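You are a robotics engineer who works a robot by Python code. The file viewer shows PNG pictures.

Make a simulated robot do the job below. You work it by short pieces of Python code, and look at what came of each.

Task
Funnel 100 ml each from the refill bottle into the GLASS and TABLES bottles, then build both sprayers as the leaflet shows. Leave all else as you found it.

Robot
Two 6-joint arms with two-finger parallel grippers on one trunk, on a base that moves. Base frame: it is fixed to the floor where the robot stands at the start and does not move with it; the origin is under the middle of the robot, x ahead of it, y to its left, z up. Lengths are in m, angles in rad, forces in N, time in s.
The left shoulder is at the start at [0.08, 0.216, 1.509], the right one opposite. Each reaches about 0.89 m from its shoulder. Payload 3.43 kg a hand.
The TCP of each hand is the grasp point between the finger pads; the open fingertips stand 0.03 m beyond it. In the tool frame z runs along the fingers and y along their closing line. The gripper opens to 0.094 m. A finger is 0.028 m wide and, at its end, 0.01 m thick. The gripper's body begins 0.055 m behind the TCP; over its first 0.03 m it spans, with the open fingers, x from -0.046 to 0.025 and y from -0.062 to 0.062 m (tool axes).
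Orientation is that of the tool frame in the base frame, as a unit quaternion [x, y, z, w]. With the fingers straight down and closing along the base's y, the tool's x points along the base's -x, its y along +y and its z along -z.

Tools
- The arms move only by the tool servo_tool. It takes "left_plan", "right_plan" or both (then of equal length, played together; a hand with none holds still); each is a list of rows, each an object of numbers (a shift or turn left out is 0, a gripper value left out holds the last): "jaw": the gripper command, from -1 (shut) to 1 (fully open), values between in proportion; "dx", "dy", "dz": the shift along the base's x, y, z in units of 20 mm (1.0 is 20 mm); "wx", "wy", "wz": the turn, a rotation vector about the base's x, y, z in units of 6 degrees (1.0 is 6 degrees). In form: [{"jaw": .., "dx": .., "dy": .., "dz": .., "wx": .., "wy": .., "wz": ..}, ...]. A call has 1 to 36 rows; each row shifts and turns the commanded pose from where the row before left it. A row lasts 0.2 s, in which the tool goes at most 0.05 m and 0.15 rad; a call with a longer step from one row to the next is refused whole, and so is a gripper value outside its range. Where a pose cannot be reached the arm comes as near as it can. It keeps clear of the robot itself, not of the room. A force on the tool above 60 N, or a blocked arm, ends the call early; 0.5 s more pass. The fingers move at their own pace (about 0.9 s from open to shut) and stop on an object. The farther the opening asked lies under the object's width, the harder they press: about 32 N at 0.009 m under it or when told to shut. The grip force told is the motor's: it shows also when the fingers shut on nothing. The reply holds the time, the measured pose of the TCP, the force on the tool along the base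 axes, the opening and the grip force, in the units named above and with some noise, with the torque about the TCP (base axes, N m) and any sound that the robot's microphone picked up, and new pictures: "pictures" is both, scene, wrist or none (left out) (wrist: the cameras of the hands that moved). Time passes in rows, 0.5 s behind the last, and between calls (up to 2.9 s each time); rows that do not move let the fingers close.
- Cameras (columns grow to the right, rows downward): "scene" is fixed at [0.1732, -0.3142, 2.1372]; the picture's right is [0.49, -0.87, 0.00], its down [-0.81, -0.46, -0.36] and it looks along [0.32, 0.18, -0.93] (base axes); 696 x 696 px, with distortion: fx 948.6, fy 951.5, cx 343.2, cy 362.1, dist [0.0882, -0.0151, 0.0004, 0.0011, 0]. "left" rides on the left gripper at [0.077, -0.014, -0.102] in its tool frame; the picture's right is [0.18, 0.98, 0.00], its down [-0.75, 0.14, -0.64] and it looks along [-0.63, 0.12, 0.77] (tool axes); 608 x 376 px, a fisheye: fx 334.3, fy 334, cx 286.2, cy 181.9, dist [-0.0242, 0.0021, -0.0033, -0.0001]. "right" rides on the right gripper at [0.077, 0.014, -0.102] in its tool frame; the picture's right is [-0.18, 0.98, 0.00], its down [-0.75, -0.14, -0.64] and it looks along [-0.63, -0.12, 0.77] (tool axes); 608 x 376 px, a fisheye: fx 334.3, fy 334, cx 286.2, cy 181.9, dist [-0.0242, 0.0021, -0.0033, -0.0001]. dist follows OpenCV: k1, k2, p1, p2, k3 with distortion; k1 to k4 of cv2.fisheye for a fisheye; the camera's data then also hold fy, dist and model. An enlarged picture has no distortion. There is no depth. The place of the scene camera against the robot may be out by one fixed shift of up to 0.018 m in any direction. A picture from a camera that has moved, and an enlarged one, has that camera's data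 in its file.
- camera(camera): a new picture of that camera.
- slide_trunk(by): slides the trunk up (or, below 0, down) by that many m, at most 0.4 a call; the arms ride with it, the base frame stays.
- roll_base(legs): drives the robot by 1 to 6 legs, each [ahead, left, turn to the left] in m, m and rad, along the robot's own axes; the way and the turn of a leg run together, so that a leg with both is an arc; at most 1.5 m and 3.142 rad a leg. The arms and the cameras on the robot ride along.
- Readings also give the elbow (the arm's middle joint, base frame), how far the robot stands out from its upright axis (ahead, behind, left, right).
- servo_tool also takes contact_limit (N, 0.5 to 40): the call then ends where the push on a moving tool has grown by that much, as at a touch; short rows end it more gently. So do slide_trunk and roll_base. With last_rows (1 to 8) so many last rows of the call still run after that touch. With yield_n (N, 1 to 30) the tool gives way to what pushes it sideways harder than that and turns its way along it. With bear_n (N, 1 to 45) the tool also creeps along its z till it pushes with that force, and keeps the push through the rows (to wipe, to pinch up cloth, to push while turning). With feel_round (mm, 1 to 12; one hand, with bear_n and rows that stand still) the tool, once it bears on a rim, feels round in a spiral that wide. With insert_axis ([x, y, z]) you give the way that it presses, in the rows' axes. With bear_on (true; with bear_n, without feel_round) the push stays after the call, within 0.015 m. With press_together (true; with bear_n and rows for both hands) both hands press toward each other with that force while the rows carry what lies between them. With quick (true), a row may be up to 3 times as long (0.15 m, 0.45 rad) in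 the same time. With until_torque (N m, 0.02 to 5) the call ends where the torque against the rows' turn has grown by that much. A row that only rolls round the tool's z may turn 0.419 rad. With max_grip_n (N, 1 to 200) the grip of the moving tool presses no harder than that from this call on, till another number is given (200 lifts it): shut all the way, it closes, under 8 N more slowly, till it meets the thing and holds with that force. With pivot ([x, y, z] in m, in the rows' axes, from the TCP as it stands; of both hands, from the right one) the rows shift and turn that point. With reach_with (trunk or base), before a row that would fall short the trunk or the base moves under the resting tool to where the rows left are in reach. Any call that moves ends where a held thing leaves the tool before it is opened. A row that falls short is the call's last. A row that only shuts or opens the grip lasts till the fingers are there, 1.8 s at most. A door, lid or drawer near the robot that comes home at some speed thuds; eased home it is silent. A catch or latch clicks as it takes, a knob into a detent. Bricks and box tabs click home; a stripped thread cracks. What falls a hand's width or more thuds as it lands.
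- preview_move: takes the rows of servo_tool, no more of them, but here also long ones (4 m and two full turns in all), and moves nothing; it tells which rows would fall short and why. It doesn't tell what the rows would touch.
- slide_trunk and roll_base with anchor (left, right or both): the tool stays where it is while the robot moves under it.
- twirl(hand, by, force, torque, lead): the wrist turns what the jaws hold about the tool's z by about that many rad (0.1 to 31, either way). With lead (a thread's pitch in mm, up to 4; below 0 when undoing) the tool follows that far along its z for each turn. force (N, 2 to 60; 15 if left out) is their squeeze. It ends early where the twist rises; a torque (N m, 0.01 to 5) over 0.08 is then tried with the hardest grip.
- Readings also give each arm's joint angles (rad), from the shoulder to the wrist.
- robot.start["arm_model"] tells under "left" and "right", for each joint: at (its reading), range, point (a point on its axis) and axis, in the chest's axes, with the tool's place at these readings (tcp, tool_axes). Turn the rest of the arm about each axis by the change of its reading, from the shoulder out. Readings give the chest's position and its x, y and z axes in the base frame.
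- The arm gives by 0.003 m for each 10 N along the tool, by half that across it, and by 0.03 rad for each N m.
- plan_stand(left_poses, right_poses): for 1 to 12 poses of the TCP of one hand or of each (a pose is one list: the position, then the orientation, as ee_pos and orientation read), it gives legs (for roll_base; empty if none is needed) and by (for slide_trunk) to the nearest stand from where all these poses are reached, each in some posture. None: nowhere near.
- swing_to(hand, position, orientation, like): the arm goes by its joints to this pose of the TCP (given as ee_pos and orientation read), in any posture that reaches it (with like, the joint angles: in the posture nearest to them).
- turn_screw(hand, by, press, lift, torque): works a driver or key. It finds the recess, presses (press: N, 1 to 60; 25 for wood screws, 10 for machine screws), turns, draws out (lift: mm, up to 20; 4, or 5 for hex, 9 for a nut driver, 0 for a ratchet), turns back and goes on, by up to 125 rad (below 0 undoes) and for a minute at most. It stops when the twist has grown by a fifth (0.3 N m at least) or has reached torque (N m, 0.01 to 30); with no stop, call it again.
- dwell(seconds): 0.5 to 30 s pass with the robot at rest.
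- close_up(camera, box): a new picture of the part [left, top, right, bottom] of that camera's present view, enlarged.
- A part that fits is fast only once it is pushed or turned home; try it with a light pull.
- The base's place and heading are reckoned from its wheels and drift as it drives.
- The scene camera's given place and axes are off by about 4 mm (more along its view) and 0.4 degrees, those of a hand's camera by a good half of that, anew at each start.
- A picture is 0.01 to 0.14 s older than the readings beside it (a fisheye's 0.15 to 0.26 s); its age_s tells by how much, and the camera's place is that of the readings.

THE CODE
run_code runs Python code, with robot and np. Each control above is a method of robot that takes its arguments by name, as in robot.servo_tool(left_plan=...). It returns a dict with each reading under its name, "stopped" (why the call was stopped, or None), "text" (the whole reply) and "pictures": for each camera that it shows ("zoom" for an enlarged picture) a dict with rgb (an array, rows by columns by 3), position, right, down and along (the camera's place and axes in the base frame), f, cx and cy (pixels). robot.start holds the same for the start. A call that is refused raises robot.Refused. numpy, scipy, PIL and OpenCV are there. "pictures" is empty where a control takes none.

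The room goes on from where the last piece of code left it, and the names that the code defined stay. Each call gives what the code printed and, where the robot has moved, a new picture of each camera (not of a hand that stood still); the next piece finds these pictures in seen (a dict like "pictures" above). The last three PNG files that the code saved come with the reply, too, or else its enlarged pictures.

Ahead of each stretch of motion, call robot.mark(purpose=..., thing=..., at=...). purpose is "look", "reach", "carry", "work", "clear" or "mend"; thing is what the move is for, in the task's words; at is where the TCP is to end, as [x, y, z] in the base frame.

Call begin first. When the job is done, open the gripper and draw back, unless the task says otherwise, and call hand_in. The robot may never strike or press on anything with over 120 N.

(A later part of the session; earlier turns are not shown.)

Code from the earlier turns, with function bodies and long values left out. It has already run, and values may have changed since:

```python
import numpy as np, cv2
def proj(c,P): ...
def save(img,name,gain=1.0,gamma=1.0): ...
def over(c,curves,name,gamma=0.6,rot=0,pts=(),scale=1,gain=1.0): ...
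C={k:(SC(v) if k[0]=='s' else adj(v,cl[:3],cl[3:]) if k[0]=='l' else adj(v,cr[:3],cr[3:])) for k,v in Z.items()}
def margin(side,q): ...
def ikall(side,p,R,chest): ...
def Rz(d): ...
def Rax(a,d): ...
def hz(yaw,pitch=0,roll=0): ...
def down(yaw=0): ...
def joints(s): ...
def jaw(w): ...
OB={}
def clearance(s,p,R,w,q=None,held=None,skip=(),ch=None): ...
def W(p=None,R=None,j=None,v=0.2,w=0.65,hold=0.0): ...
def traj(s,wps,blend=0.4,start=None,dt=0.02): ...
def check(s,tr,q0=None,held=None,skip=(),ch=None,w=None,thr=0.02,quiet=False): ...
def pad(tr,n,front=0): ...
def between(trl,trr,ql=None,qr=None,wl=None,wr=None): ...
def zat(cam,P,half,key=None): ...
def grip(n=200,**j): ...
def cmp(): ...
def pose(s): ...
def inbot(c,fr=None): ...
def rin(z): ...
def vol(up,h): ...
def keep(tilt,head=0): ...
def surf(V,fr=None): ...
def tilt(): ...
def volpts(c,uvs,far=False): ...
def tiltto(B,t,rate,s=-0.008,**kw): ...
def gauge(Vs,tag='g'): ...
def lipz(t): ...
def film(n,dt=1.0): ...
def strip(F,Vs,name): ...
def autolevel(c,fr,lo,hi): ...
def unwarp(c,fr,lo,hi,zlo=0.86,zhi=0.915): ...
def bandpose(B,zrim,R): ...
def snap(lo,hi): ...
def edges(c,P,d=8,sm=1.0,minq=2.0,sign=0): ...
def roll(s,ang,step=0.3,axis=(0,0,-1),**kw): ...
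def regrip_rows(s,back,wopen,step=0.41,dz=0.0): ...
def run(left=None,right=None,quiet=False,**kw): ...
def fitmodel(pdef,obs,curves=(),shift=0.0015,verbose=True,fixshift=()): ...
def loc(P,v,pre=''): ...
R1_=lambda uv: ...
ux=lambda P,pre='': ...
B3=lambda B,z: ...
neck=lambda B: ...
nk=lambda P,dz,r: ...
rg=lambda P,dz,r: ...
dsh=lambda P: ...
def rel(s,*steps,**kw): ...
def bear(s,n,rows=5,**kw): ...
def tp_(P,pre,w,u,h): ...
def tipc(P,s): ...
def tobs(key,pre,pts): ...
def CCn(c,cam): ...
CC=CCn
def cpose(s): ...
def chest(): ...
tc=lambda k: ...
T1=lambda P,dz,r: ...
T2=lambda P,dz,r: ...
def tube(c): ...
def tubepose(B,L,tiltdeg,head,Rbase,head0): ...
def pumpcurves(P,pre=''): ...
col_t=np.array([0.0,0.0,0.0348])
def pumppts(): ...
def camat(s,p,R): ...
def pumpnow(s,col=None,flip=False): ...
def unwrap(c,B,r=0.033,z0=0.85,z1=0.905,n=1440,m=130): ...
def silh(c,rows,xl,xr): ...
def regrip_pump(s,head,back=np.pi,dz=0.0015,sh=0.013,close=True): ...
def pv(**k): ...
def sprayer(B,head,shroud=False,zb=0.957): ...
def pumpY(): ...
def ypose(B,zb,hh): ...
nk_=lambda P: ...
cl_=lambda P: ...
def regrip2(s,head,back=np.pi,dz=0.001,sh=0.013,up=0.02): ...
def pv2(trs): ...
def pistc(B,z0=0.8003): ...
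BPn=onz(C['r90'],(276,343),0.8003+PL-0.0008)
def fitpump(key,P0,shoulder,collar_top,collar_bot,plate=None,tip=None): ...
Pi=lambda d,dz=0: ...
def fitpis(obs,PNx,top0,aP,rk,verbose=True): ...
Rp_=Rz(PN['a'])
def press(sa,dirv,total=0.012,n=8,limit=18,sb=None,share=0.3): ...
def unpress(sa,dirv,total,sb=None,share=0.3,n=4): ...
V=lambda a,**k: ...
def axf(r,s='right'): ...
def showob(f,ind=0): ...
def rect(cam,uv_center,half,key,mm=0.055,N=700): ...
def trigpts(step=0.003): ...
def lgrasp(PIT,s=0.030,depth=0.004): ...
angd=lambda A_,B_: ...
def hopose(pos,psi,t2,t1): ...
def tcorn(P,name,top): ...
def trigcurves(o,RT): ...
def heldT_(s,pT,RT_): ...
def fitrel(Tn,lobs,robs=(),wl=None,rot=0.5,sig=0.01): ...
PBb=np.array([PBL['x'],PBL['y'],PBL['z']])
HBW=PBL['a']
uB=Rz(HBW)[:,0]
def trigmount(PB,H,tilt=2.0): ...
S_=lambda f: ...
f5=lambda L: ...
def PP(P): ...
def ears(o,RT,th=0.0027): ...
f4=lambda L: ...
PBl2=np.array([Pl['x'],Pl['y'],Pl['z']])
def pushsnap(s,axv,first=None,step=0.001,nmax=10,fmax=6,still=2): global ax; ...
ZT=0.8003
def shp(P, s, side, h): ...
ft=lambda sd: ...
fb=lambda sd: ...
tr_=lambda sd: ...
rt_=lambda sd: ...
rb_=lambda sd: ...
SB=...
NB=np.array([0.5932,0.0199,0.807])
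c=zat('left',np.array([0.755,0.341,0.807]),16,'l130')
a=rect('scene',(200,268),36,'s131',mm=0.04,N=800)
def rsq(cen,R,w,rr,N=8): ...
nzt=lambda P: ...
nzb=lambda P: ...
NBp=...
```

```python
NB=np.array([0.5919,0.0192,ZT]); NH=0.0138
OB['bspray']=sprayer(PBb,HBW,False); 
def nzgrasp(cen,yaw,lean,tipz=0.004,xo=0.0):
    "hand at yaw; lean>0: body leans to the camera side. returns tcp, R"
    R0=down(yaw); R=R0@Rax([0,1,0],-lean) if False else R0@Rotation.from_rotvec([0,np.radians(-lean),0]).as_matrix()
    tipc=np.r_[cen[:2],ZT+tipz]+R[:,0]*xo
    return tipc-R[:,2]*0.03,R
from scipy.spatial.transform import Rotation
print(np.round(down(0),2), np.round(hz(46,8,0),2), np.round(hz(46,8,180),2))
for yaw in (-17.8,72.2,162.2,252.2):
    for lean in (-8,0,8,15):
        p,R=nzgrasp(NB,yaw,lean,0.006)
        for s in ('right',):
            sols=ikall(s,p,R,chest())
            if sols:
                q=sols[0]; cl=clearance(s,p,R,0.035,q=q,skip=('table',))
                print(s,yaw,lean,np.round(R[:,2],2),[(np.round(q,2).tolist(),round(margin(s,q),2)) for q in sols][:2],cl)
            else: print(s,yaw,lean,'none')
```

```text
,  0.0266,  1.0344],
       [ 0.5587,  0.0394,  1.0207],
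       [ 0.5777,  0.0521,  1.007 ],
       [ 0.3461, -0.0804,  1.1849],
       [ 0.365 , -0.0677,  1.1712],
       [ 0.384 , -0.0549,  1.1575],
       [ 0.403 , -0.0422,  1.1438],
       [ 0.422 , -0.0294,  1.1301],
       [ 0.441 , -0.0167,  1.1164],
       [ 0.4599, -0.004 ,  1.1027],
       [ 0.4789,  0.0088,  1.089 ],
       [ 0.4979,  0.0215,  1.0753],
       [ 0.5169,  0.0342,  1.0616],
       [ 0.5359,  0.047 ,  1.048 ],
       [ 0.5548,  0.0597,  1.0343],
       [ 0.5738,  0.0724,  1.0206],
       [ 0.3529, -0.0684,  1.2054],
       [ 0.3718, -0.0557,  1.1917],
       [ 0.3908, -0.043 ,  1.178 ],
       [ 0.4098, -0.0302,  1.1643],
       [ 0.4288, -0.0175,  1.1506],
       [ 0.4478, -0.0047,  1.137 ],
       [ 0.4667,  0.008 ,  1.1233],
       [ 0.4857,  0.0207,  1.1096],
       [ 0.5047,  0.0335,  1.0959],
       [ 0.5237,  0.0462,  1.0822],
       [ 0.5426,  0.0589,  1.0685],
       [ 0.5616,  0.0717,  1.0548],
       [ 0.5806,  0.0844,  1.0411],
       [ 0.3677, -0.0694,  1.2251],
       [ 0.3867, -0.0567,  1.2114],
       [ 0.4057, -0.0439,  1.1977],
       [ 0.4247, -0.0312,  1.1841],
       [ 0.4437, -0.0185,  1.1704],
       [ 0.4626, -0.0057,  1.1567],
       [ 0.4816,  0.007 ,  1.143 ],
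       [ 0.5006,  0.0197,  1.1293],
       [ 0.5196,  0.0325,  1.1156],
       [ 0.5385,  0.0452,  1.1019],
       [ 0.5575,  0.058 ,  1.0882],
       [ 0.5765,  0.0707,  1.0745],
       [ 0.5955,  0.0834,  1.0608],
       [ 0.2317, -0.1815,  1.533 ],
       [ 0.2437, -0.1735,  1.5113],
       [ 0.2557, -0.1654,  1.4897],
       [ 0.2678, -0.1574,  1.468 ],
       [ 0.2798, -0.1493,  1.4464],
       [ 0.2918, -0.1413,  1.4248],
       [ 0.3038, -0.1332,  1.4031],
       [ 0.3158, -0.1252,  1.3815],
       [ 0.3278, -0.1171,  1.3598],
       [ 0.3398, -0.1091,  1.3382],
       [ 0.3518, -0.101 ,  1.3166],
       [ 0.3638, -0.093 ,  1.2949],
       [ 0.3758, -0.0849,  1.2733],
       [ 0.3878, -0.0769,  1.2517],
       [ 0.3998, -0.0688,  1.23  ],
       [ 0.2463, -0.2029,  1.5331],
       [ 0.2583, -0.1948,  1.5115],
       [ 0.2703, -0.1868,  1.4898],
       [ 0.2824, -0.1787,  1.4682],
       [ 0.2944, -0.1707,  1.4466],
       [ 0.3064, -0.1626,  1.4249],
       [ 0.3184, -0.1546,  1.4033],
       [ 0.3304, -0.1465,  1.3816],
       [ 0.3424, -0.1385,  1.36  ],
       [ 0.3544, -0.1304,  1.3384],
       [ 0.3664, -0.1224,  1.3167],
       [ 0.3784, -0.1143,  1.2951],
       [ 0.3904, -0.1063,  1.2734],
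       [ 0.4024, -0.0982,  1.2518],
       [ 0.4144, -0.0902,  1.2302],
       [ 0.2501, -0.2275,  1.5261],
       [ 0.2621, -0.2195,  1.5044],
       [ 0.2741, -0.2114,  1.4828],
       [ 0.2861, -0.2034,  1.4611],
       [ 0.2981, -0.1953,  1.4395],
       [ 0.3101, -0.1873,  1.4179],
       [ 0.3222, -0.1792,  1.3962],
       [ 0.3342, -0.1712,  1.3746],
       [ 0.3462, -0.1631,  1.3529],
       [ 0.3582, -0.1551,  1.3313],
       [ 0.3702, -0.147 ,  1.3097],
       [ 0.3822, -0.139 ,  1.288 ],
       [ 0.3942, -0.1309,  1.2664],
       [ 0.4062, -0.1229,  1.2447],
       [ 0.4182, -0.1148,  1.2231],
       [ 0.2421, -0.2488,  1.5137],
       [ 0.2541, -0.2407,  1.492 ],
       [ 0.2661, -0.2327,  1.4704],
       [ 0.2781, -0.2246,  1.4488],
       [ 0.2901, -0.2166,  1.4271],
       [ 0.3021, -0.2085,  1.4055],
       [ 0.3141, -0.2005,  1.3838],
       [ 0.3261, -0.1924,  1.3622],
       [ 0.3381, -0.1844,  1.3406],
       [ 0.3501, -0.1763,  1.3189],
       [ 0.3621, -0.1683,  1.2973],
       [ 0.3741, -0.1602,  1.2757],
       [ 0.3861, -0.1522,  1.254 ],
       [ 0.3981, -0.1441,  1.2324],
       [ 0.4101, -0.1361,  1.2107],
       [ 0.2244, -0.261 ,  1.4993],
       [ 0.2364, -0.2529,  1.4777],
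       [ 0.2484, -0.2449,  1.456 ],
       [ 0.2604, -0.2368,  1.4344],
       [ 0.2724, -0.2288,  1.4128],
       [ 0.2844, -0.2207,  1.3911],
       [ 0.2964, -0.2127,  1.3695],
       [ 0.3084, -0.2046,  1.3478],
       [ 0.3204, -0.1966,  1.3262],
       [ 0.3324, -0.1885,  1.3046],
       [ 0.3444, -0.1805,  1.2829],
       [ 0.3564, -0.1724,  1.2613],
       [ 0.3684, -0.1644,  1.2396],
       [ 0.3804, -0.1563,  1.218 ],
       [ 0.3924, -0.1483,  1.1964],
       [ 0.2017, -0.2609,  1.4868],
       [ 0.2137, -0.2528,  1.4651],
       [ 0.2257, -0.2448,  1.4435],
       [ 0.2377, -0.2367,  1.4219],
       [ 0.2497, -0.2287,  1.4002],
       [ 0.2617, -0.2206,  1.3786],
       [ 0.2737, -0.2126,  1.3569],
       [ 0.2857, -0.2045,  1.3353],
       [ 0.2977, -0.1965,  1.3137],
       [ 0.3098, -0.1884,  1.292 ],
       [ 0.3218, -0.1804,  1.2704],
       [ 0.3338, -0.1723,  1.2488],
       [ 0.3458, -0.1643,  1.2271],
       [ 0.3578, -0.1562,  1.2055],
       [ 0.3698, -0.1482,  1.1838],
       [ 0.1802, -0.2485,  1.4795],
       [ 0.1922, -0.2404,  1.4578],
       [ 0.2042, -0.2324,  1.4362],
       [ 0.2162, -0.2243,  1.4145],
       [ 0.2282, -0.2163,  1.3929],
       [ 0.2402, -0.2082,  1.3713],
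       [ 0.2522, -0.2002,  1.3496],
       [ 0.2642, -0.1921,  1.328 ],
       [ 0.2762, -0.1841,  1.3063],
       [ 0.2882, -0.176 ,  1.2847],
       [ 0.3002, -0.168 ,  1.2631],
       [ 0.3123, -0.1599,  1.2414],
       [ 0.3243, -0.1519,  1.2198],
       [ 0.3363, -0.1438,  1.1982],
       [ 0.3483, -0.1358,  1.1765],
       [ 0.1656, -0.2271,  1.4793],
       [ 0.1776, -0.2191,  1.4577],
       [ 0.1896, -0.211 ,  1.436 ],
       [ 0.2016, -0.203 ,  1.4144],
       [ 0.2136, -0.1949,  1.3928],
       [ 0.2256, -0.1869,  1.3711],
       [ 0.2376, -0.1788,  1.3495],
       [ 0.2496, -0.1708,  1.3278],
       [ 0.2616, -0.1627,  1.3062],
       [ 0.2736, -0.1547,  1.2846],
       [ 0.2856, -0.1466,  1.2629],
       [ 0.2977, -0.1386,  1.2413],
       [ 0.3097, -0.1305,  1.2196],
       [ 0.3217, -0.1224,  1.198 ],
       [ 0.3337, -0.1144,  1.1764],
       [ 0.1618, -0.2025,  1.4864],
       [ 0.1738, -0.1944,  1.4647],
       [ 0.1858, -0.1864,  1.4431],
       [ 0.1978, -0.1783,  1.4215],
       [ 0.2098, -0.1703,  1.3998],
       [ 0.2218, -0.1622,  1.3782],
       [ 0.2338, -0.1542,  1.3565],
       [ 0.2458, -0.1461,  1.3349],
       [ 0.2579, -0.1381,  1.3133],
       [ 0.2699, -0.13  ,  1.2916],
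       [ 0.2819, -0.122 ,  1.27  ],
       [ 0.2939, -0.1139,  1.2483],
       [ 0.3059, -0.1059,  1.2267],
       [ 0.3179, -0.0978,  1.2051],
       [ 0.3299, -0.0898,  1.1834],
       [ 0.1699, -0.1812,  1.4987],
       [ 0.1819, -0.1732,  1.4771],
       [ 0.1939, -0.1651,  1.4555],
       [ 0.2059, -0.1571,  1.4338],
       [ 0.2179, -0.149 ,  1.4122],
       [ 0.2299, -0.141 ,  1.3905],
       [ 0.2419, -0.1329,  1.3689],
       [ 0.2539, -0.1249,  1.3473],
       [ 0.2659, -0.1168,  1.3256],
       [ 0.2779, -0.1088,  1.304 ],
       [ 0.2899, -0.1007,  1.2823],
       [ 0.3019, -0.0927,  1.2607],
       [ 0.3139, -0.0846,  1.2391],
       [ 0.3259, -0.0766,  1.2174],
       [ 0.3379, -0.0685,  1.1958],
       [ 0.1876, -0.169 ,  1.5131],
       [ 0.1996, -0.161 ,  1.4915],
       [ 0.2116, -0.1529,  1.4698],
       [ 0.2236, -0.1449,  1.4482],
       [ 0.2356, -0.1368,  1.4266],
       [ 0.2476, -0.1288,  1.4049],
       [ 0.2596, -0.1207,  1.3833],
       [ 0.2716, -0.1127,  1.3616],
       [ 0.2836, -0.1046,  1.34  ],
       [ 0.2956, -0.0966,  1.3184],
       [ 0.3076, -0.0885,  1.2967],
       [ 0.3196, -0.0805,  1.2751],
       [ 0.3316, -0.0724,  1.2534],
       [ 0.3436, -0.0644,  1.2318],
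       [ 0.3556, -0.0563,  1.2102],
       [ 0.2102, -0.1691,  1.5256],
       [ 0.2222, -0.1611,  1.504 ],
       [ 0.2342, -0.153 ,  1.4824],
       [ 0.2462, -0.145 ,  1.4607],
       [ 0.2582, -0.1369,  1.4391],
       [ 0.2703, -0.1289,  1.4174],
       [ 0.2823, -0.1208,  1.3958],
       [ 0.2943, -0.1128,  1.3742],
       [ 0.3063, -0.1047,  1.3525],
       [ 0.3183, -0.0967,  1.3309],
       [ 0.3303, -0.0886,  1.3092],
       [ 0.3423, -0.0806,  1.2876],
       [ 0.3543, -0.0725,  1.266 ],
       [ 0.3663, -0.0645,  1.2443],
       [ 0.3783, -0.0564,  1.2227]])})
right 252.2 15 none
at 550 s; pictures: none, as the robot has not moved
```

```python
p,R=nzgrasp(NB,162.2,0,0.006); x=clearance('right',p,R,0.035,q=joints('right'),skip=('table',)); print(type(x),[type(k) for k in x], str(x[0])[:200])
def cls(s,p,R,w,q=None,skip=('table',),ch=None,held=None):
    x=clearance(s,p,R,w,q=q,skip=skip,ch=ch,held=held); return str(x[0])[:160]
print(np.round(down(0),2).tolist(), np.round(hz(46,8,0),2).tolist(), np.round(hz(46,8,180),2).tolist())
for yaw in (-17.8,72.2,162.2,252.2):
    for lean in (-8,0,8,15):
        p,R=nzgrasp(NB,yaw,lean,0.006)
        for s in ('right',):
            sols=ikall(s,p,R,chest())
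            if sols: print(s,yaw,lean,np.round(R[:,2],2),[(np.round(q,2).tolist(),round(margin(s,q),2)) for q in sols][:1],cls(s,p,R,0.035,sols[0]))
            else: print(s,yaw,lean,'none')
```

```text
<class 'tuple'> [<class 'dict'>, <class 'dict'>] {('fing', 'stand'): np.float64(0.015843689184554186), ('fing', 'glass'): np.float64(0.09784254589896824), ('fing', 'tables'): np.float64(0.03334087243435349), ('fing', 'leaflet'): np.float64(0.0367601
[[-1.0, 0.0, 0.0], [0.0, 1.0, 0.0], [-0.0, 0.0, -1.0]] [[-0.1, -0.72, 0.69], [-0.1, 0.69, 0.71], [-0.99, 0.0, -0.14]] [[0.1, 0.72, 0.69], [0.1, -0.69, 0.71], [0.99, 0.0, -0.14]]
right -17.8 -8 [-0.13  0.04 -0.99] [([-0.49, 0.47, 0.0, 0.69, 0.11, -1.26, 0.77], np.float64(0.65))] {('fing', 'stand'): np.float64(0.01845582816799568), ('fing', 'glass'): np.float64(0.10156620246433112), ('fing', 'tables'): np.float64(0.036225600795929305), (
right -17.8 0 [ 0. -0. -1.] [([-0.55, 0.36, 0.0, 0.87, 0.0, -1.24, 0.86], np.float64(0.77))] {('fing', 'stand'): np.float64(0.015843689184554186), ('fing', 'glass'): np.float64(0.09784254589896824), ('fing', 'tables'): np.float64(0.03334087243435349), (
right -17.8 8 [ 0.13 -0.04 -0.99] [([-0.6, 0.29, 0.0, 0.98, -0.12, -1.18, 0.95], np.float64(0.82))] {('fing', 'stand'): np.float64(0.010260725959410532), ('fing', 'glass'): np.float64(0.0849372797368018), ('fing', 'tables'): np.float64(0.01987365842392337), ('
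right -17.8 15 [ 0.25 -0.08 -0.97] [([-0.66, 0.24, 0.0, 1.03, -0.24, -1.13, 1.05], np.float64(0.88))] {('fing', 'stand'): np.float64(0.004368550357877996), ('fing', 'glass'): np.float64(0.07423381269489396), ('fing', 'tables'): np.float64(0.008682991004768992), 
right 72.2 -8 [-0.04 -0.13 -0.99] [([-0.59, 0.49, 0.0, 0.66, -0.09, -1.26, -0.64], np.float64(0.62))] {('fing', 'stand'): np.float64(0.007553111248226843), ('fing', 'glass'): np.float64(0.08148405405100409), ('fing', 'tables'): np.float64(0.026600463144509458), 
right 72.2 0 [ 0.  0. -1.] [([-0.55, 0.36, 0.0, 0.87, 0.0, -1.24, -0.71], np.float64(0.77))] {('fing', 'stand'): np.float64(0.0059383286201480645), ('fing', 'glass'): np.float64(0.0881350282294496), ('fing', 'tables'): np.float64(0.022424690828752612), 
right 72.2 8 [ 0.04  0.13 -0.99] [([-0.5, 0.28, 0.0, 1.0, 0.1, -1.17, -0.8], np.float64(0.83))] {('fing', 'stand'): np.float64(0.003397692842235872), ('fing', 'glass'): np.float64(0.09203168298029041), ('fing', 'tables'): np.float64(0.015580333847986808), 
right 72.2 15 [ 0.08  0.25 -0.97] [([-0.45, 0.22, 0.0, 1.06, 0.21, -1.11, -0.89], np.float64(0.9))] {('fing', 'stand'): np.float64(0.0011488647416611835), ('fing', 'glass'): np.float64(0.09402726109740875), ('fing', 'tables'): np.float64(0.012301958146909715),
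right 162.2 -8 [ 0.13 -0.04 -0.99] [([-0.6, 0.29, 0.0, 0.98, -0.12, -1.18, -2.19], np.float64(0.81))] {('fing', 'stand'): np.float64(0.010260725959410532), ('fing', 'glass'): np.float64(0.0849372797368018), ('fing', 'tables'): np.float64(0.01987365842392337), ('
right 162.2 0 [-0.  0. -1.] [([-0.55, 0.36, 0.0, 0.87, 0.0, -1.24, -2.29], np.float64(0.72))] {('fing', 'stand'): np.float64(0.015843689184554186), ('fing', 'glass'): np.float64(0.09784254589896824), ('fing', 'tables'): np.float64(0.03334087243435349), (
right 162.2 8 [-0.13  0.04 -0.99] [([-0.49, 0.47, 0.0, 0.69, 0.11, -1.26, -2.38], np.float64(0.63))] {('fing', 'stand'): np.float64(0.01845582816799568), ('fing', 'glass'): np.float64(0.10156620246433112), ('fing', 'tables'): np.float64(0.036225600795929305), (
right 162.2 15 [-0.25  0.08 -0.97] [([-0.45, 0.67, 0.0, 0.29, 0.2, -1.16, -2.48], np.float64(0.26))] {('fing', 'stand'): np.float64(0.018765935138288586), ('fing', 'glass'): np.float64(0.10188180199912644), ('fing', 'tables'): np.float64(0.03655216990150001), (
right 252.2 -8 [ 0.04  0.13 -0.99] [([-0.5, 0.28, 0.0, 1.0, 0.1, -1.17, 2.34], np.float64(0.66))] {('fing', 'stand'): np.float64(0.003397692842235872), ('fing', 'glass'): np.float64(0.09203168298029041), ('fing', 'tables'): np.float64(0.015580333847986808), 
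right 252.2 0 [-0. -0. -1.] [([-0.55, 0.36, 0.0, 0.87, 0.0, -1.24, 2.43], np.float64(0.57))] {('fing', 'stand'): np.float64(0.0059383286201480645), ('fing', 'glass'): np.float64(0.08813502822944957), ('fing', 'tables'): np.float64(0.022424690828752626),
right 252.2 8 [-0.04 -0.13 -0.99] [([-0.59, 0.49, 0.0, 0.66, -0.09, -1.26, 2.5], np.float64(0.5))] {('fing', 'stand'): np.float64(0.007553111248226843), ('fing', 'glass'): np.float64(0.08148405405100408), ('fing', 'tables'): np.float64(0.026600463144509465), 
right 252.2 15 none
at 550 s; pictures: none, as the robot has not moved
```

```python
def cls(s,p,R,w,q=None,skip=('table',),ch=None,held=None,n=4):
    x=clearance(s,p,R,w,q=q,skip=skip,ch=ch,held=held)[0]; return [(k[0]+'/'+k[1],int(round(v*1000))) for k,v in sorted(x.items(),key=lambda t:t[1])[:n]]
def rep(s,p,R,w,lab='',skip=('table',),ch=None):
    sols=ikall(s,p,R,chest() if ch is None else ch)
    if not sols: print(lab,s,'none'); return None
    print(lab,s,np.round(p,3),[(np.round(q,2).tolist(),round(float(margin(s,q)),2)) for q in sols][:2],cls(s,p,R,w,sols[0],skip,ch)); return sols
for yaw,lean in ((-17.8,-8),(162.2,0),(162.2,8),(252.2,-8),(72.2,-8)):
    rep('right',*nzgrasp(NB,yaw,lean,0.006),0.03,f'pick {yaw} {lean}')
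for H in (215,226,235):
  for pit,rl in ((0,0),(0,180),(8,180),(8,0)):
    u=Rz(H)[:,0]; R=hz(H-180,pit,rl); tipc=PBb+u*0.047+[0,0,0.0591]
    rep('right',tipc-R[:,2]*0.03,R,0.016,f'mount {H} {pit} {rl}',skip=('bspray',))
for H in (96.8,167.6,226):
    rep('left',PBb+[0,0,0.035],down(H),0.035,f'left hold {H}',skip=('bspray','glass'))
    rep('left',PBb+[0,0,0.035],down(H+180),0.035,f'left hold {H}+180',skip=('bspray','glass'))
```

```text
pick -17.8 -8 right [0.596 0.018 0.836] [([-0.49, 0.47, 0.0, 0.69, 0.11, -1.26, 0.77], 0.65)] [('cam/tables', 19), ('fing/stand', 19), ('cam/yspray', 26), ('body/tables', 33)]
pick 162.2 0 right [0.592 0.019 0.836] [([-0.55, 0.36, 0.0, 0.87, 0.0, -1.24, -2.29], 0.72)] [('body/tables', 12), ('fing/stand', 17), ('arm/yspray', 18), ('body/yspray', 30)]
pick 162.2 8 right [0.596 0.018 0.836] [([-0.49, 0.47, 0.0, 0.69, 0.11, -1.26, -2.38], 0.63)] [('cam/leaflet', 18), ('fing/stand', 19), ('body/tables', 21), ('fing/tables', 37)]
pick 252.2 -8 right [0.591 0.015 0.836] [([-0.5, 0.28, 0.0, 1.0, 0.1, -1.17, 2.34], 0.66)] [('body/tables', -5), ('fing/stand', 6), ('body/yspray', 11), ('arm/yspray', 17)]
pick 72.2 -8 right [0.593 0.023 0.836] [([-0.59, 0.49, 0.0, 0.66, -0.09, -1.26, -0.64], 0.62)] [('fing/stand', 10), ('body/tables', 11), ('cam/tables', 22), ('fing/tables', 29)]
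mount 215 0 0 right [0.421 0.095 1.017] [([-1.33, -0.35, 0.0, 1.6, -1.92, -0.78, 2.04], 0.54), ([-1.33, -0.35, 0.0, 1.6, 1.22, 0.78, -1.1], 0.54)] [('fing/glass', 42), ('body/yspray', 50), ('fing/yspray', 54), ('body/tables', 84)]
mount 215 0 180 right [0.421 0.095 1.017] [([-1.33, -0.35, 0.0, 1.6, -1.92, -0.78, -1.1], 0.54), ([-1.33, -0.35, 0.0, 1.6, 1.22, 0.78, 2.04], 0.54)] [('fing/glass', 42), ('body/yspray', 50), ('fing/yspray', 54), ('body/tables', 84)]
mount 215 8 180 right [0.421 0.095 1.021] [([-1.32, -0.38, 0.0, 1.73, -1.62, -0.7, -1.39], 0.54), ([-1.32, -0.38, 0.0, 1.73, 1.52, 0.7, 1.75], 0.54)] [('fing/glass', 44), ('body/yspray', 50), ('fing/yspray', 54), ('body/tables', 89)]
mount 215 8 0 right [0.421 0.095 1.021] [([-1.32, -0.38, 0.0, 1.73, -1.62, -0.7, 1.75], 0.55), ([-1.32, -0.38, 0.0, 1.73, 1.52, 0.7, -1.39], 0.55)] [('fing/glass', 44), ('body/yspray', 50), ('fing/yspray', 54), ('body/tables', 89)]
mount 226 0 0 right [0.431 0.084 1.017] [([-1.07, -0.42, 0.0, 1.64, -2.46, -0.44, 2.51], 0.4), ([-1.07, -0.42, 0.0, 1.64, 0.68, 0.44, -0.63], 0.73)] [('body/yspray', 28), ('fing/yspray', 37), ('fing/glass', 42), ('body/tables', 59)]
mount 226 0 180 right [0.431 0.084 1.017] [([-1.07, -0.42, 0.0, 1.64, -2.46, -0.44, -0.63], 0.4), ([-1.07, -0.42, 0.0, 1.64, 0.68, 0.44, 2.51], 0.49)] [('body/yspray', 28), ('fing/yspray', 37), ('fing/glass', 42), ('body/tables', 59)]
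mount 226 8 180 right [0.431 0.084 1.021] [([-1.07, -0.45, 0.0, 1.77, -1.94, -0.28, -1.15], 0.7), ([-1.07, -0.45, 0.0, 1.77, 1.2, 0.28, 1.99], 0.7)] [('body/yspray', 28), ('fing/yspray', 37), ('fing/glass', 44), ('body/tables', 65)]
mount 226 8 0 right [0.431 0.084 1.021] [([-1.07, -0.45, 0.0, 1.77, -1.94, -0.28, 1.99], 0.7), ([-1.07, -0.45, 0.0, 1.77, 1.2, 0.28, -1.15], 0.7)] [('body/yspray', 28), ('fing/yspray', 37), ('fing/glass', 44), ('body/tables', 65)]
mount 235 0 0 right [0.44  0.076 1.017] [([-0.81, -0.43, 0.0, 1.65, -0.41, 0.38, 0.38], 0.73), ([-0.81, -0.43, 0.0, 1.65, 2.73, -0.38, -2.76], 0.13)] [('body/yspray', 17), ('fing/yspray', 22), ('body/tables', 39), ('fing/glass', 42)]
mount 235 0 180 right [0.44  0.076 1.017] [([-0.81, -0.43, 0.0, 1.65, -0.4, 0.38, -2.76], 0.24), ([-0.81, -0.43, 0.0, 1.65, 2.74, -0.38, 0.38], 0.13)] [('body/yspray', 17), ('fing/yspray', 22), ('body/tables', 39), ('fing/glass', 42)]
mount 235 8 180 right [0.44  0.076 1.021] [([-0.82, -0.46, 0.0, 1.78, -0.92, 0.18, -2.25], 0.7), ([-0.82, -0.46, 0.0, 1.78, 2.22, -0.18, 0.89], 0.64)] [('body/yspray', 17), ('fing/yspray', 22), ('fing/glass', 44), ('body/tables', 46)]
mount 235 8 0 right [0.44  0.076 1.021] [([-0.82, -0.46, 0.0, 1.78, -0.92, 0.18, 0.89], 0.7), ([-0.81, -0.46, 0.0, 1.78, 2.22, -0.18, -2.25], 0.64)] [('body/yspray', 17), ('fing/yspray', 22), ('fing/glass', 44), ('body/tables', 46)]
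left hold 96.8 left [0.484 0.139 0.993] [([-0.27, -0.17, 0.0, 2.03, 0.0, -1.86, 1.96], 0.15)] [('cam/yspray', 64), ('body/yspray', 84), ('fing/yspray', 92), ('fing/tables', 106)]
left hold 96.8+180 left [0.484 0.139 0.993] [([-0.27, -0.17, 0.0, 2.03, 0.0, -1.86, -1.18], 0.15)] [('body/yspray', 66), ('fing/yspray', 92), ('fing/tables', 106), ('body/tables', 109)]
left hold 167.6 left none
left hold 167.6+180 left [0.484 0.139 0.993] [([-0.27, -0.17, 0.0, 2.03, 0.0, -1.86, 0.05], 0.15)] [('body/yspray', 64), ('fing/yspray', 77), ('fing/tables', 89), ('body/tables', 101)]
left hold 226 left [0.484 0.139 0.993] [([-0.27, -0.17, 0.0, 2.03, 0.0, -1.86, -2.07], 0.15)] [('body/yspray', 68), ('fing/yspray', 83), ('fing/tables', 90), ('body/tables', 102)]
left hold 226+180 left [0.484 0.139 0.993] [([-0.27, -0.17, 0.0, 2.03, 0.0, -1.86, 1.07], 0.15)] [('cam/yspray', 68), ('body/yspray', 72), ('fing/yspray', 83), ('fing/tables', 90)]
at 550 s; pictures: none, as the robot has not moved
```

```python
print([ (np.round(j['range'],2).tolist()) for j in robot.start['arm_model']['left']['joints']] if 'joints' in robot.start['arm_model']['left'] else robot.start['arm_model']['left'].keys())
SBo=np.array([SB['x'],SB['y'],ZT]); SBR=Rz(SB['a'])
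def shgrasp(o,Rs,lean,s=-0.030,tipz=0.005,camrear=True):
    "o: front-bottom-centre of the shroud, Rs its frame; lean>0: body leans to the camera side"
    R0=Rs@down(0 if camrear else 180); R=R0@Rotation.from_rotvec([0,np.radians(-lean),0]).as_matrix()
    tipc=o+Rs@np.array([s,0,tipz]); return tipc-R[:,2]*0.03,R
def shmount(PB,H,up=0.0): return PB+Rz(H)@np.array([0.0386,0,0.049+up]),Rz(H)
for lean in (-8,-12,-16,-20):
    rep('left',*shgrasp(SBo,SBR,lean),0.045,f'pick {lean}')
    for H in (145,182,190,200):
        for up in (0.025,):
            rep('left',*shgrasp(*shmount(PBb,H,up),lean),0.025,f'  mount H{H} up{up}',skip=('bspray','glass'))
```

```text
dict_keys(['at', 'range', 'point', 'axis', 'slides', 'tcp', 'tool_axes'])
pick -8 left [0.614 0.349 0.835] [([0.28, 0.38, 0.0, 0.84, -0.07, -1.34, -0.51], 0.67)] [('body/leaflet', 9), ('fing/leaflet', 22), ('fing/leafbase', 25), ('arm/leaflet', 64)]
  mount H145 up0.025 left [0.474 0.146 1.067] [([-0.22, -0.22, 0.0, 2.31, 0.06, -1.96, 2.77], 0.05)] [('fing/yspray', 90), ('body/yspray', 121), ('fing/tables', 125), ('cam/yspray', 173)]
  mount H182 up0.025 left [0.471 0.139 1.067] [([-0.32, -0.22, 0.0, 2.31, -0.05, -1.96, -2.81], 0.05)] [('fing/yspray', 86), ('body/yspray', 113), ('fing/tables', 122), ('body/tables', 167)]
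  mount H190 up0.025 left [0.472 0.137 1.067] [([-0.34, -0.22, 0.0, 2.31, -0.07, -1.97, -2.66], 0.04)] [('fing/yspray', 84), ('body/yspray', 109), ('fing/tables', 121), ('body/tables', 164)]
  mount H200 up0.025 left [0.472 0.135 1.067] [([-0.36, -0.21, 0.0, 2.3, -0.1, -1.98, -2.47], 0.02)] [('fing/yspray', 81), ('body/yspray', 105), ('fing/tables', 118), ('body/tables', 160)]
pick -12 left [0.616 0.348 0.835] [([0.26, 0.45, 0.0, 0.71, -0.11, -1.34, -0.48], 0.66)] [('body/leaflet', 3), ('fing/leaflet', 19), ('fing/leafbase', 25), ('arm/leaflet', 49)]
  mount H145 up0.025 left [0.472 0.148 1.066] [([-0.19, -0.27, 0.0, 2.34, 0.09, -1.88, 2.75], 0.13)] [('fing/yspray', 90), ('body/yspray', 124), ('fing/tables', 126), ('cam/yspray', 176)]
  mount H182 up0.025 left [0.469 0.139 1.066] [([-0.34, -0.27, 0.0, 2.34, -0.08, -1.87, -2.79], 0.13)] [('fing/yspray', 86), ('body/yspray', 112), ('fing/tables', 122), ('body/tables', 167)]
  mount H190 up0.025 left [0.47  0.137 1.066] [([-0.37, -0.26, 0.0, 2.33, -0.11, -1.89, -2.64], 0.12)] [('fing/yspray', 84), ('body/yspray', 107), ('fing/tables', 121), ('body/tables', 163)]
  mount H200 up0.025 left [0.47  0.134 1.066] [([-0.41, -0.24, 0.0, 2.32, -0.15, -1.92, -2.45], 0.09)] [('fing/yspray', 81), ('body/yspray', 102), ('fing/tables', 117), ('body/tables', 158)]
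pick -16 left [0.618 0.348 0.834] [([0.25, 0.55, 0.0, 0.52, -0.14, -1.32, -0.45], 0.49)] [('body/leaflet', -1), ('fing/leaflet', 14), ('fing/leafbase', 25), ('arm/leaflet', 34)]
  mount H145 up0.025 left [0.47  0.149 1.066] [([-0.16, -0.32, 0.0, 2.36, 0.12, -1.79, 2.73], 0.2)] [('fing/yspray', 90), ('fing/tables', 126), ('body/yspray', 126), ('cam/yspray', 179)]
  mount H182 up0.025 left [0.467 0.138 1.066] [([-0.37, -0.32, 0.0, 2.37, -0.11, -1.79, -2.77], 0.2)] [('fing/yspray', 86), ('body/yspray', 110), ('fing/tables', 123), ('body/tables', 167)]
  mount H190 up0.025 left [0.468 0.136 1.066] [([-0.41, -0.31, 0.0, 2.36, -0.16, -1.81, -2.61], 0.2)] [('fing/yspray', 83), ('body/yspray', 105), ('fing/tables', 120), ('body/tables', 162)]
  mount H200 up0.025 left [0.468 0.133 1.066] [([-0.45, -0.28, 0.0, 2.34, -0.21, -1.85, -2.42], 0.15)] [('fing/yspray', 81), ('body/yspray', 99), ('fing/tables', 117), ('body/tables', 156)]
pick -20 left none
  mount H145 up0.025 left [0.469 0.15  1.065] [([-0.13, -0.37, 0.0, 2.38, 0.16, -1.7, 2.7], 0.18)] [('fing/yspray', 90), ('fing/tables', 127), ('body/yspray', 129), ('fing/stand', 181)]
  mount H182 up0.025 left [0.465 0.138 1.065] [([-0.4, -0.37, 0.0, 2.39, -0.15, -1.69, -2.75], 0.18)] [('fing/yspray', 86), ('body/yspray', 109), ('fing/tables', 122), ('body/tables', 166)]
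  mount H190 up0.025 left [0.466 0.136 1.065] [([-0.45, -0.35, 0.0, 2.37, -0.2, -1.73, -2.58], 0.19)] [('fing/yspray', 83), ('body/yspray', 103), ('fing/tables', 120), ('body/tables', 161)]
  mount H200 up0.025 left [0.467 0.133 1.065] [([-0.51, -0.32, 0.0, 2.35, -0.27, -1.79, -2.38], 0.22)] [('fing/yspray', 80), ('body/yspray', 96), ('fing/tables', 116), ('body/tables', 153)]
at 550 s; pictures: none, as the robot has not moved
```

```python
def pvpose(s,*poses):
    p,R=pose(s); rows=[]
    for p2,R2 in poses:
        w=Rotation.from_matrix(R2@R.T).as_rotvec()/np.radians(6); rows.append(V(p2-p,wx=float(w[0]),wy=float(w[1]),wz=float(w[2]))); p,R=p2,R2
    t=robot.preview_move(**{s+'_plan':rows})['text']; return 'ok' if 'every row is in reach' in t else t[:200].replace('\n',' / ')
p0,R0=pose('left'); back=(p0+uB*0.02,R0)
for H in (168,176,184,192,200):
    for pit in (0,8,15):
        u=Rz(H)[:,0]; R=hz(H-180,pit,0); tipc=PBb+u*0.047+[0,0,0.0591]; p=tipc-R[:,2]*0.03
        sols=ikall('left',p,R,chest())
        print(H,pit,[(np.round(q,2).tolist(),round(float(margin('left',q)),2)) for q in sols][:2],pvpose('left',back,(p+u*0.035,R))[:90],'|',pvpose('left',back,(p+u*0.035,R),(p+u*0.02,R))[:40])
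for yaw,lean in ((-17.8,-8),(-17.8,-15),(162.2,8),(162.2,15)):
    rep('left',*nzgrasp(NB,yaw,lean,0.006),0.03,f'pick {yaw} {lean}')
```

```text
168 0 [([-1.45, -0.77, 0.0, 1.77, -1.76, -1.29, 2.17], 0.38), ([-1.44, -0.77, 0.0, 1.77, 1.38, 1.29, -0.97], 0.38)] left hand would fall short: row 2 (row 2: joint 1 at its end (1 is at the shoulder); short | left hand would fall short: row 2, 3 (ro
168 8 [([-1.34, -0.83, 0.0, 1.9, -1.66, -1.11, 2.06], 0.32), ([-1.33, -0.83, 0.0, 1.9, 1.48, 1.11, -1.08], 0.32)] left hand would fall short: row 2 (row 2: joint 1 at its end (1 is at the shoulder); short | left hand would fall short: row 2, 3 (ro
168 15 [([-1.11, -0.86, 0.0, 2.01, -1.59, -0.85, 1.91], 0.29), ([-1.1, -0.86, 0.0, 2.01, 1.55, 0.85, -1.23], 0.29)] left hand would fall short: row 2 (row 2: the arm can't take that pose from this posture;  | left hand would fall short: row 2, 3 (ro
176 0 [([-1.63, -0.69, 0.0, 1.76, -1.58, -1.56, 2.08], 0.24), ([-1.62, -0.69, 0.0, 1.76, 1.56, 1.56, -1.07], 0.24)] left hand would fall short: row 2 (row 2: joint 1 at its end (1 is at the shoulder); short | left hand would fall short: row 2, 3 (ro
176 8 [([-1.59, -0.74, 0.0, 1.89, -1.46, -1.46, 1.98], 0.28), ([-1.58, -0.74, 0.0, 1.89, 1.68, 1.46, -1.16], 0.28)] left hand would fall short: row 2 (row 2: joint 1 at its end (1 is at the shoulder); short | left hand would fall short: row 2, 3 (ro
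176 15 [([-1.49, -0.78, 0.0, 2.0, -1.37, -1.34, 1.88], 0.38), ([-1.49, -0.78, 0.0, 2.0, 1.77, 1.34, -1.26], 0.38)] left hand would fall short: row 2 (row 2: joint 1 at its end (1 is at the shoulder); short | left hand would fall short: row 2 (row 2
184 0 [([-1.6, -0.6, 0.0, 1.73, -1.53, -1.66, 2.01], 0.26), ([-1.6, -0.6, 0.0, 1.73, 1.61, 1.66, -1.13], 0.27)] left hand would fall short: row 2 (row 2: the arm would meet the robot's body; short by 0. | left hand would fall short: row 2, 3 (ro
184 8 [([-1.58, -0.65, 0.0, 1.86, -1.41, -1.6, 1.93], 0.29), ([-1.58, -0.65, 0.0, 1.86, 1.73, 1.59, -1.21], 0.29)] left hand would fall short: row 2 (row 2: the arm would meet the robot's body; short by 0. | left hand would fall short: row 2, 3 (ro
184 15 [([-1.52, -0.68, 0.0, 1.97, -1.31, -1.52, 1.85], 0.35), ([-1.52, -0.68, 0.0, 1.97, 1.83, 1.52, -1.3], 0.35)] left hand would fall short: row 2 (row 2: the arm would meet the robot's body; short by 0. | left hand would fall short: row 2, 3 (ro
192 0 [([-1.55, -0.51, 0.0, 1.69, -1.5, -1.75, 1.97], 0.26), ([-1.55, -0.51, 0.0, 1.69, 1.64, 1.75, -1.18], 0.26)] left hand would fall short: row 2 (row 2: the arm would meet the robot's body; short by 0. | left hand would fall short: row 2, 3 (ro
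192 8 [([-1.54, -0.55, 0.0, 1.82, -1.38, -1.7, 1.89], 0.31), ([-1.54, -0.55, 0.0, 1.82, 1.76, 1.7, -1.25], 0.31)] left hand would fall short: row 2 (row 2: the arm would meet the robot's body; short by 0. | left hand would fall short: row 2, 3 (ro
192 15 [([-1.5, -0.58, 0.0, 1.93, -1.29, -1.64, 1.82], 0.37), ([-1.49, -0.58, 0.0, 1.93, 1.86, 1.64, -1.33], 0.37)] left hand would fall short: row 2 (row 2: the arm would meet the robot's body; short by 0. | left hand would fall short: row 2, 3 (ro
200 0 [([-1.5, -0.41, 0.0, 1.64, -1.48, -1.83, 1.93], 0.18), ([-1.49, -0.41, 0.0, 1.64, 1.67, 1.83, -1.21], 0.18)] left hand would fall short: row 2 (row 2: the arm would meet the robot's body; short by 0. | left hand would fall short: row 2, 3 (ro
200 8 [([-1.48, -0.45, 0.0, 1.77, -1.37, -1.79, 1.86], 0.22), ([-1.48, -0.45, 0.0, 1.77, 1.77, 1.78, -1.28], 0.22)] left hand would fall short: row 2 (row 2: the arm would meet the robot's body; short by 0. | left hand would fall short: row 2, 3 (ro
200 15 [([-1.45, -0.48, 0.0, 1.88, -1.27, -1.74, 1.8], 0.26), ([-1.45, -0.48, 0.0, 1.88, 1.87, 1.74, -1.35], 0.26)] left hand would fall short: row 2 (row 2: the arm would meet the robot's body; short by 0. | left hand would fall short: row 2, 3 (ro
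pick -17.8 -8 left [0.596 0.018 0.836] [([-0.46, 0.43, 0.0, 0.75, 0.02, -1.32, 0.14], 0.68)] [('cam/tables', -2), ('cam/yspray', -2), ('fing/stand', 19), ('body/tables', 33)]
pick -17.8 -15 left [0.599 0.017 0.835] [([-0.45, 0.67, 0.0, 0.29, 0.04, -1.22, 0.12], 0.26), ([-0.45, 0.74, 0.0, 0.14, 0.04, -1.14, 0.12], 0.11)] [('cam/tables', 1), ('cam/yspray', 2), ('fing/stand', 20), ('body/leaflet', 33)]
pick 162.2 8 left [0.596 0.018 0.836] [([-0.46, 0.43, 0.0, 0.76, 0.02, -1.32, -3.0], 0.0)] [('cam/leaflet', 5), ('fing/stand', 19), ('body/tables', 21), ('fing/tables', 37)]
pick 162.2 15 left none
at 550 s; pictures: scene
```

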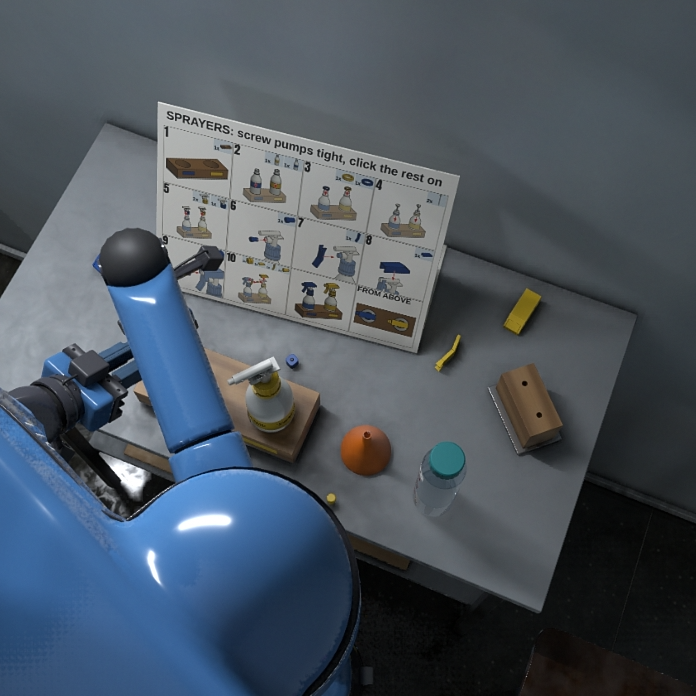

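```python
SL=-11; SS=-0.040; STZ=0.004
Pgs,Rgs=shgrasp(SBo,SBR,SL,SS,STZ); rep('left',Pgs,Rgs,0.045,'shroud pick')
H1=188
for up in (0.0,0.021): rep('left',*shgrasp(*shmount(PBb,H1,up),SL,SS,STZ),0.025,f'mount {up}',skip=('bspray','glass'))
Pgn,Rgn=nzgrasp(NB,162.2,6,0.005); rep('right',Pgn,Rgn,0.032,'nozzle pick')
p0,R0=pose('left')
trl=traj('left',[W(p0+uB*0.028,j=jaw(0.036),v=0.1),W(np.array([0.45,0.27,1.01]),hz(-13,62,0),j=jaw(0.045)),W(Pgs-Rgs[:,2]*0.055+[-0.012,0,0],Rgs)])
print(len(trl),pv(left=trl)); check('left',trl,skip=('bspray',))
pr,Rr=pose('right'); print(between(trl,[trl[0]]*0+traj('right',[W(pr,Rr,hold=0.2)])) if False else '')
print(type(trl),trl[0] if not isinstance(trl,np.ndarray) else trl.shape)
```

```text
shroud pick left [0.606 0.351 0.834] [([0.28, 0.39, 0.0, 0.8, -0.1, -1.36, -0.5], 0.64)] [('body/leaflet', 13), ('fing/leaflet', 26), ('fing/leafbase', 30), ('arm/leaflet', 61)]
mount 0.0 left [0.48  0.138 1.04 ] [([-0.34, -0.25, 0.0, 2.24, -0.09, -1.82, -2.69], 0.19)] [('fing/yspray', 79), ('body/yspray', 86), ('fing/tables', 110), ('body/tables', 141)]
mount 0.021 left [0.48  0.138 1.061] [([-0.34, -0.23, 0.0, 2.3, -0.09, -1.89, -2.7], 0.12)] [('fing/yspray', 85), ('body/yspray', 103), ('fing/tables', 118), ('body/tables', 159)]
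nozzle pick right [0.595 0.018 0.835] [([-0.51, 0.44, 0.0, 0.74, 0.08, -1.25, -2.35], 0.65)] [('body/tables', 19), ('fing/stand', 19), ('cam/leaflet', 22), ('arm/yspray', 33)]
14 left hand would fall short: row 3, 4, 6, 7, 8 (row 3: the arm can't take that pose from this posture; short by 0.005 m and 0.017 rad; another posture of the arm reaches t
left rows 13 ikerr 0.0000@5 margin 0.27 max dq 1.01 q_end [ 0.27  0.3   0.    1.12 -0.1  -1.59 -0.52]
   near: []

<class 'list'> (array([0.4278, 0.1486, 1.0087]), array([[-0.4912,  0.2143,  0.8443],
       [ 0.1102,  0.9768, -0.1838],
       [-0.8641,  0.0028, -0.5034]]), -1.0)
at 550 s; pictures: scene
```

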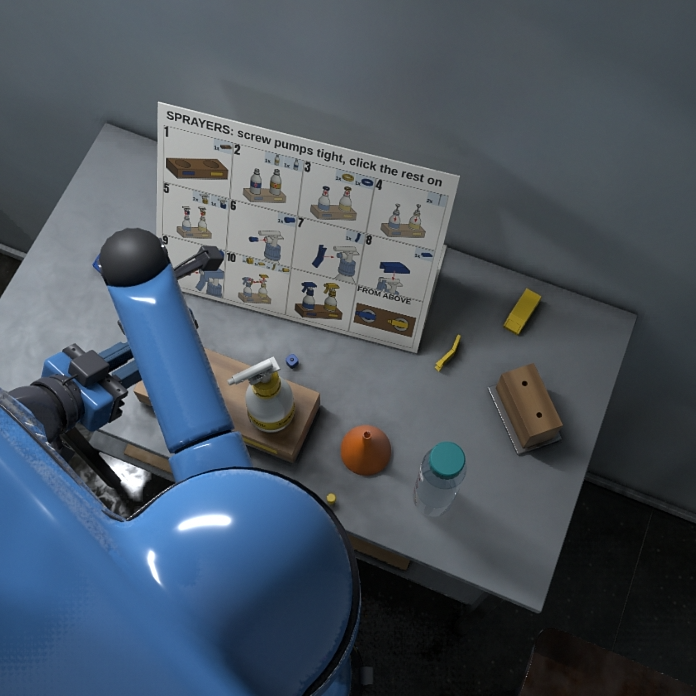

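```python
Phs=Pgs-Rgs[:,2]*0.055+np.array([-0.012,0,0])
print(np.round(joints('left'),2))
for pit1,pit2,P2 in ((42,66,(0.41,0.23,1.03)),(45,70,(0.42,0.24,1.03)),(40,70,(0.43,0.26,1.04))):
    trl=traj('left',[W(p0+uB*0.004,j=jaw(0.036),v=0.02),W(p0+uB*0.036+[0,0,0.006],hz(-12,pit1,0),v=0.08),W(np.array(P2),hz(-13,pit2,0),j=jaw(0.045)),W(Phs,Rgs)])
    print(len(trl),pv(left=trl)); check('left',trl,skip=('bspray',))
    trr=[(pr,Rr,-1.0)]*len(trl); print(between(trl,trr,wr=0.035))
```

```text
[-0.55 -0.82  0.    2.13 -0.82 -0.4   0.95]
17 left hand would fall short: row 8 (row 8: the arm would meet the robot's body; short by 0.018 m and 0.087 rad; another posture of the arm reaches the last pose; with reac
left rows 16 ikerr 0.0000@12 margin 0.17 max dq 0.53 q_end [ 0.27  0.3   0.    1.12 -0.1  -1.59 -0.52]
   near: []
   between arms (np.float64(0.0104), 1, 'fing', 'fing')
None
16 ok
left rows 15 ikerr 0.0000@11 margin 0.18 max dq 0.51 q_end [ 0.27  0.3   0.    1.12 -0.1  -1.59 -0.52]
   near: []
   between arms (np.float64(0.0105), 1, 'fing', 'fing')
None
17 left hand would fall short: row 7, 8, 9 (row 7: the arm would meet the robot's body; short by 0.016 m and 0.07 rad; another posture of the arm reaches the last pose; with
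left rows 16 ikerr 0.0000@13 margin 0.17 max dq 0.68 q_end [ 0.27  0.3   0.    1.12 -0.1  -1.59 -0.52]
   near: []
   between arms (np.float64(0.0104), 1, 'fing', 'fing')
None
at 550 s; pictures: scene
```

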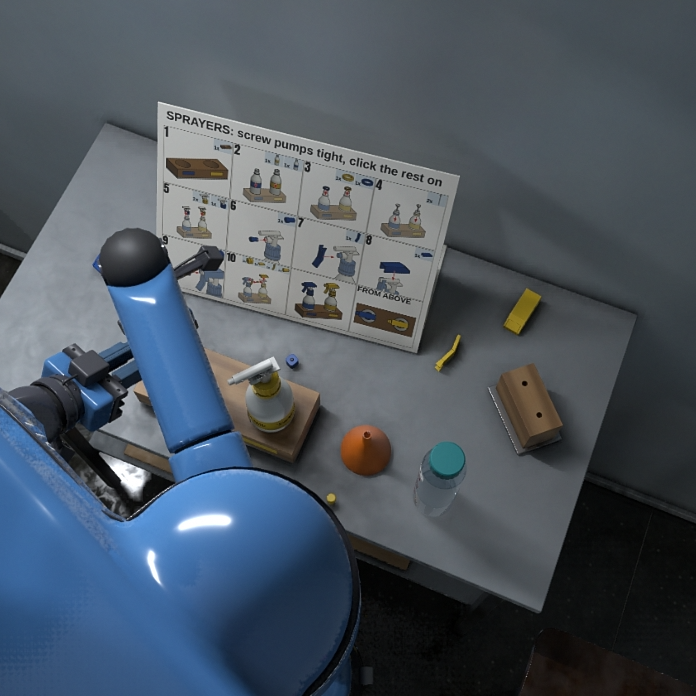

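```python
robot.mark(purpose='clear',thing='blue trigger',at=list(map(float,p0+uB*0.036+[0,0,0.006])))
r=grip(n=200,left=jaw(0.036)); print(r.get('heard'))
c=zat('left',PBl2+uB*0.035+[0,0,0.04],50,'l132'); save(c['rgb'],'a.png',gamma=0.7)
p0,R0=pose('left')
OB['bspray']=sprayer(PBb,HBW,True)
trl=traj('left',[W(p0+uB*0.036+[0,0,0.006],hz(-12,45,0),v=0.08),W(np.array((0.42,0.24,1.03)),hz(-13,70,0),j=jaw(0.045)),W(Phs,Rgs)],blend=0.25)
print(len(trl),pv(left=trl)); check('left',trl[2:],thr=0.03)
```

```text
left p [0.4284 0.1487 1.0087] F [0.5, 0.1, 1.1] T [-0.03, 0.0, 0.02] w 0.0357 g 0.1 q [-0.55 -0.83  0.    2.13 -0.81 -0.4   0.94]
t 550.6 stopped: None | left joints allow a turn about the tool's z of: [3.84, -2.094] | chest [0.1295, 0.0, 1.5056]
None
15 ok
left rows 12 ikerr 0.0000@7 margin 0.17 max dq 0.56 q_end [ 0.27  0.3   0.    1.12 -0.1  -1.59 -0.52]
   near: [('fing', 'bspray', np.float64(6.8), 0), ('body', 'leaflet', np.float64(26.9), 12)]
at 551 s; pictures: scene, left, a.png
```

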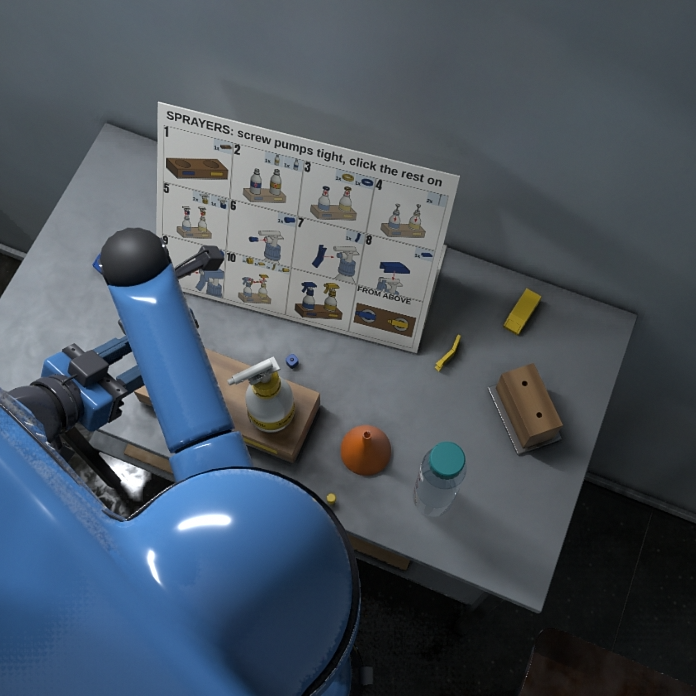

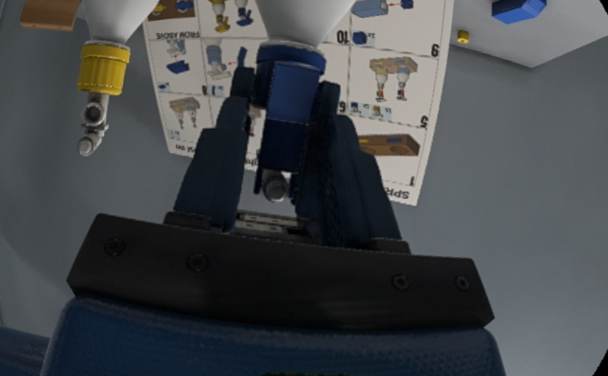

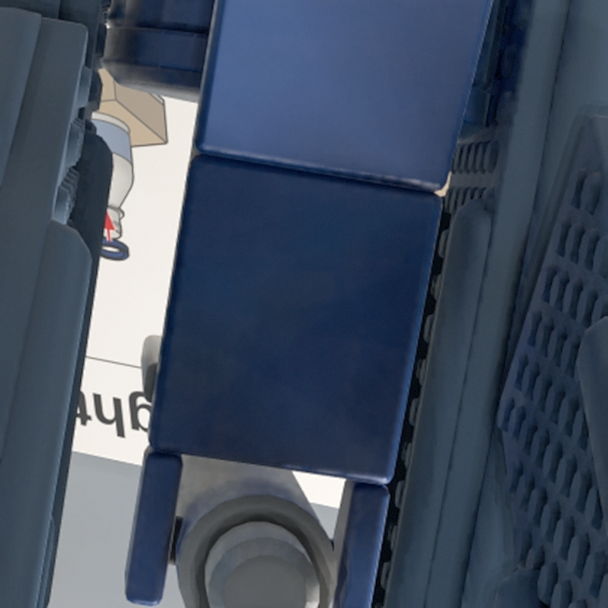

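```python
pr,Rr=pose('right'); axp=pr+Rr@np.array([-0.0048,0,0])
def turnw(p,R,cen,deg,**k): return W(cen+Rz(deg)@(p-cen),Rz(deg)@R,**k)
trr=traj('right',[W(pr,Rr,hold=1.2),turnw(pr,Rr,axp,H1-HBW,w=0.4)],blend=0)
print(len(trr),pv(left=trl,right=trr)); between(trl,pad(trr,len(trl)-1),wr=0.035)
robot.mark(purpose='reach',thing='blue shroud',at=list(map(float,Phs)))
r=run(left=trl,right=trr); print(r.get('heard'))
c=zat('left',SBo+SBR@np.array([-0.034,0,0.01]),80,'l133')
def shcurves(o,Rs,P=SB):
    Wd_=P['W']/2; prof=[(0,0),(0,P['H']),(-P['Lt'],P['H']),(-P['L'],P['Hr']),(-P['L'],0),(0,0)]
    return [o+np.array([(s,sd*Wd_,h) for s,h in prof])@Rs.T for sd in (1,-1)]+[o+np.array([(s,sd*Wd_,h) for s,h in prof[1:5] for sd in ((1,-1) if prof.index((s,h))%2 else (-1,1))])@Rs.T]
over(c,shcurves(SBo,SBR),'a.png')
c=zat('scene',SBo+SBR@np.array([-0.034,0,0.01]),40,'s133'); over(c,shcurves(SBo,SBR),'b.png')
```

```text
12 ok
   between arms (np.float64(0.0096), 0, 'fing', 'fing')
left p [0.6083 0.3488 0.8884] F [-0.4, 0.2, 0.1] T [0.02, -0.01, -0.01] w 0.0447 g 0.1 q [ 0.28  0.3   0.    1.13 -0.09 -1.6  -0.52]
right p [0.488  0.136  0.9934] F [-0.9, 0.1, 0.1] T [0.04, -0.02, 0.05] w 0.0348 g 16.1 q [-0.9   0.26  0.    1.53  0.   -1.79 -2.38]
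t 554.0 stopped: None | left joints allow a turn about the tool's z of: [2.443, -3.491] / right joints allow a turn about the tool's z of: [5.236, -0.524] | chest [0.1295, -0.0002, 1.5057]
   left err mm [ 2.1  1.5 -1.4] deg [-0.39 -0.17  0.4 ]
   right err mm [-1.4  0.1 -0.8] deg [-0.21 -0.   -0.09]
None
at 554 s; pictures: scene, right, left, a.png, b.png
```

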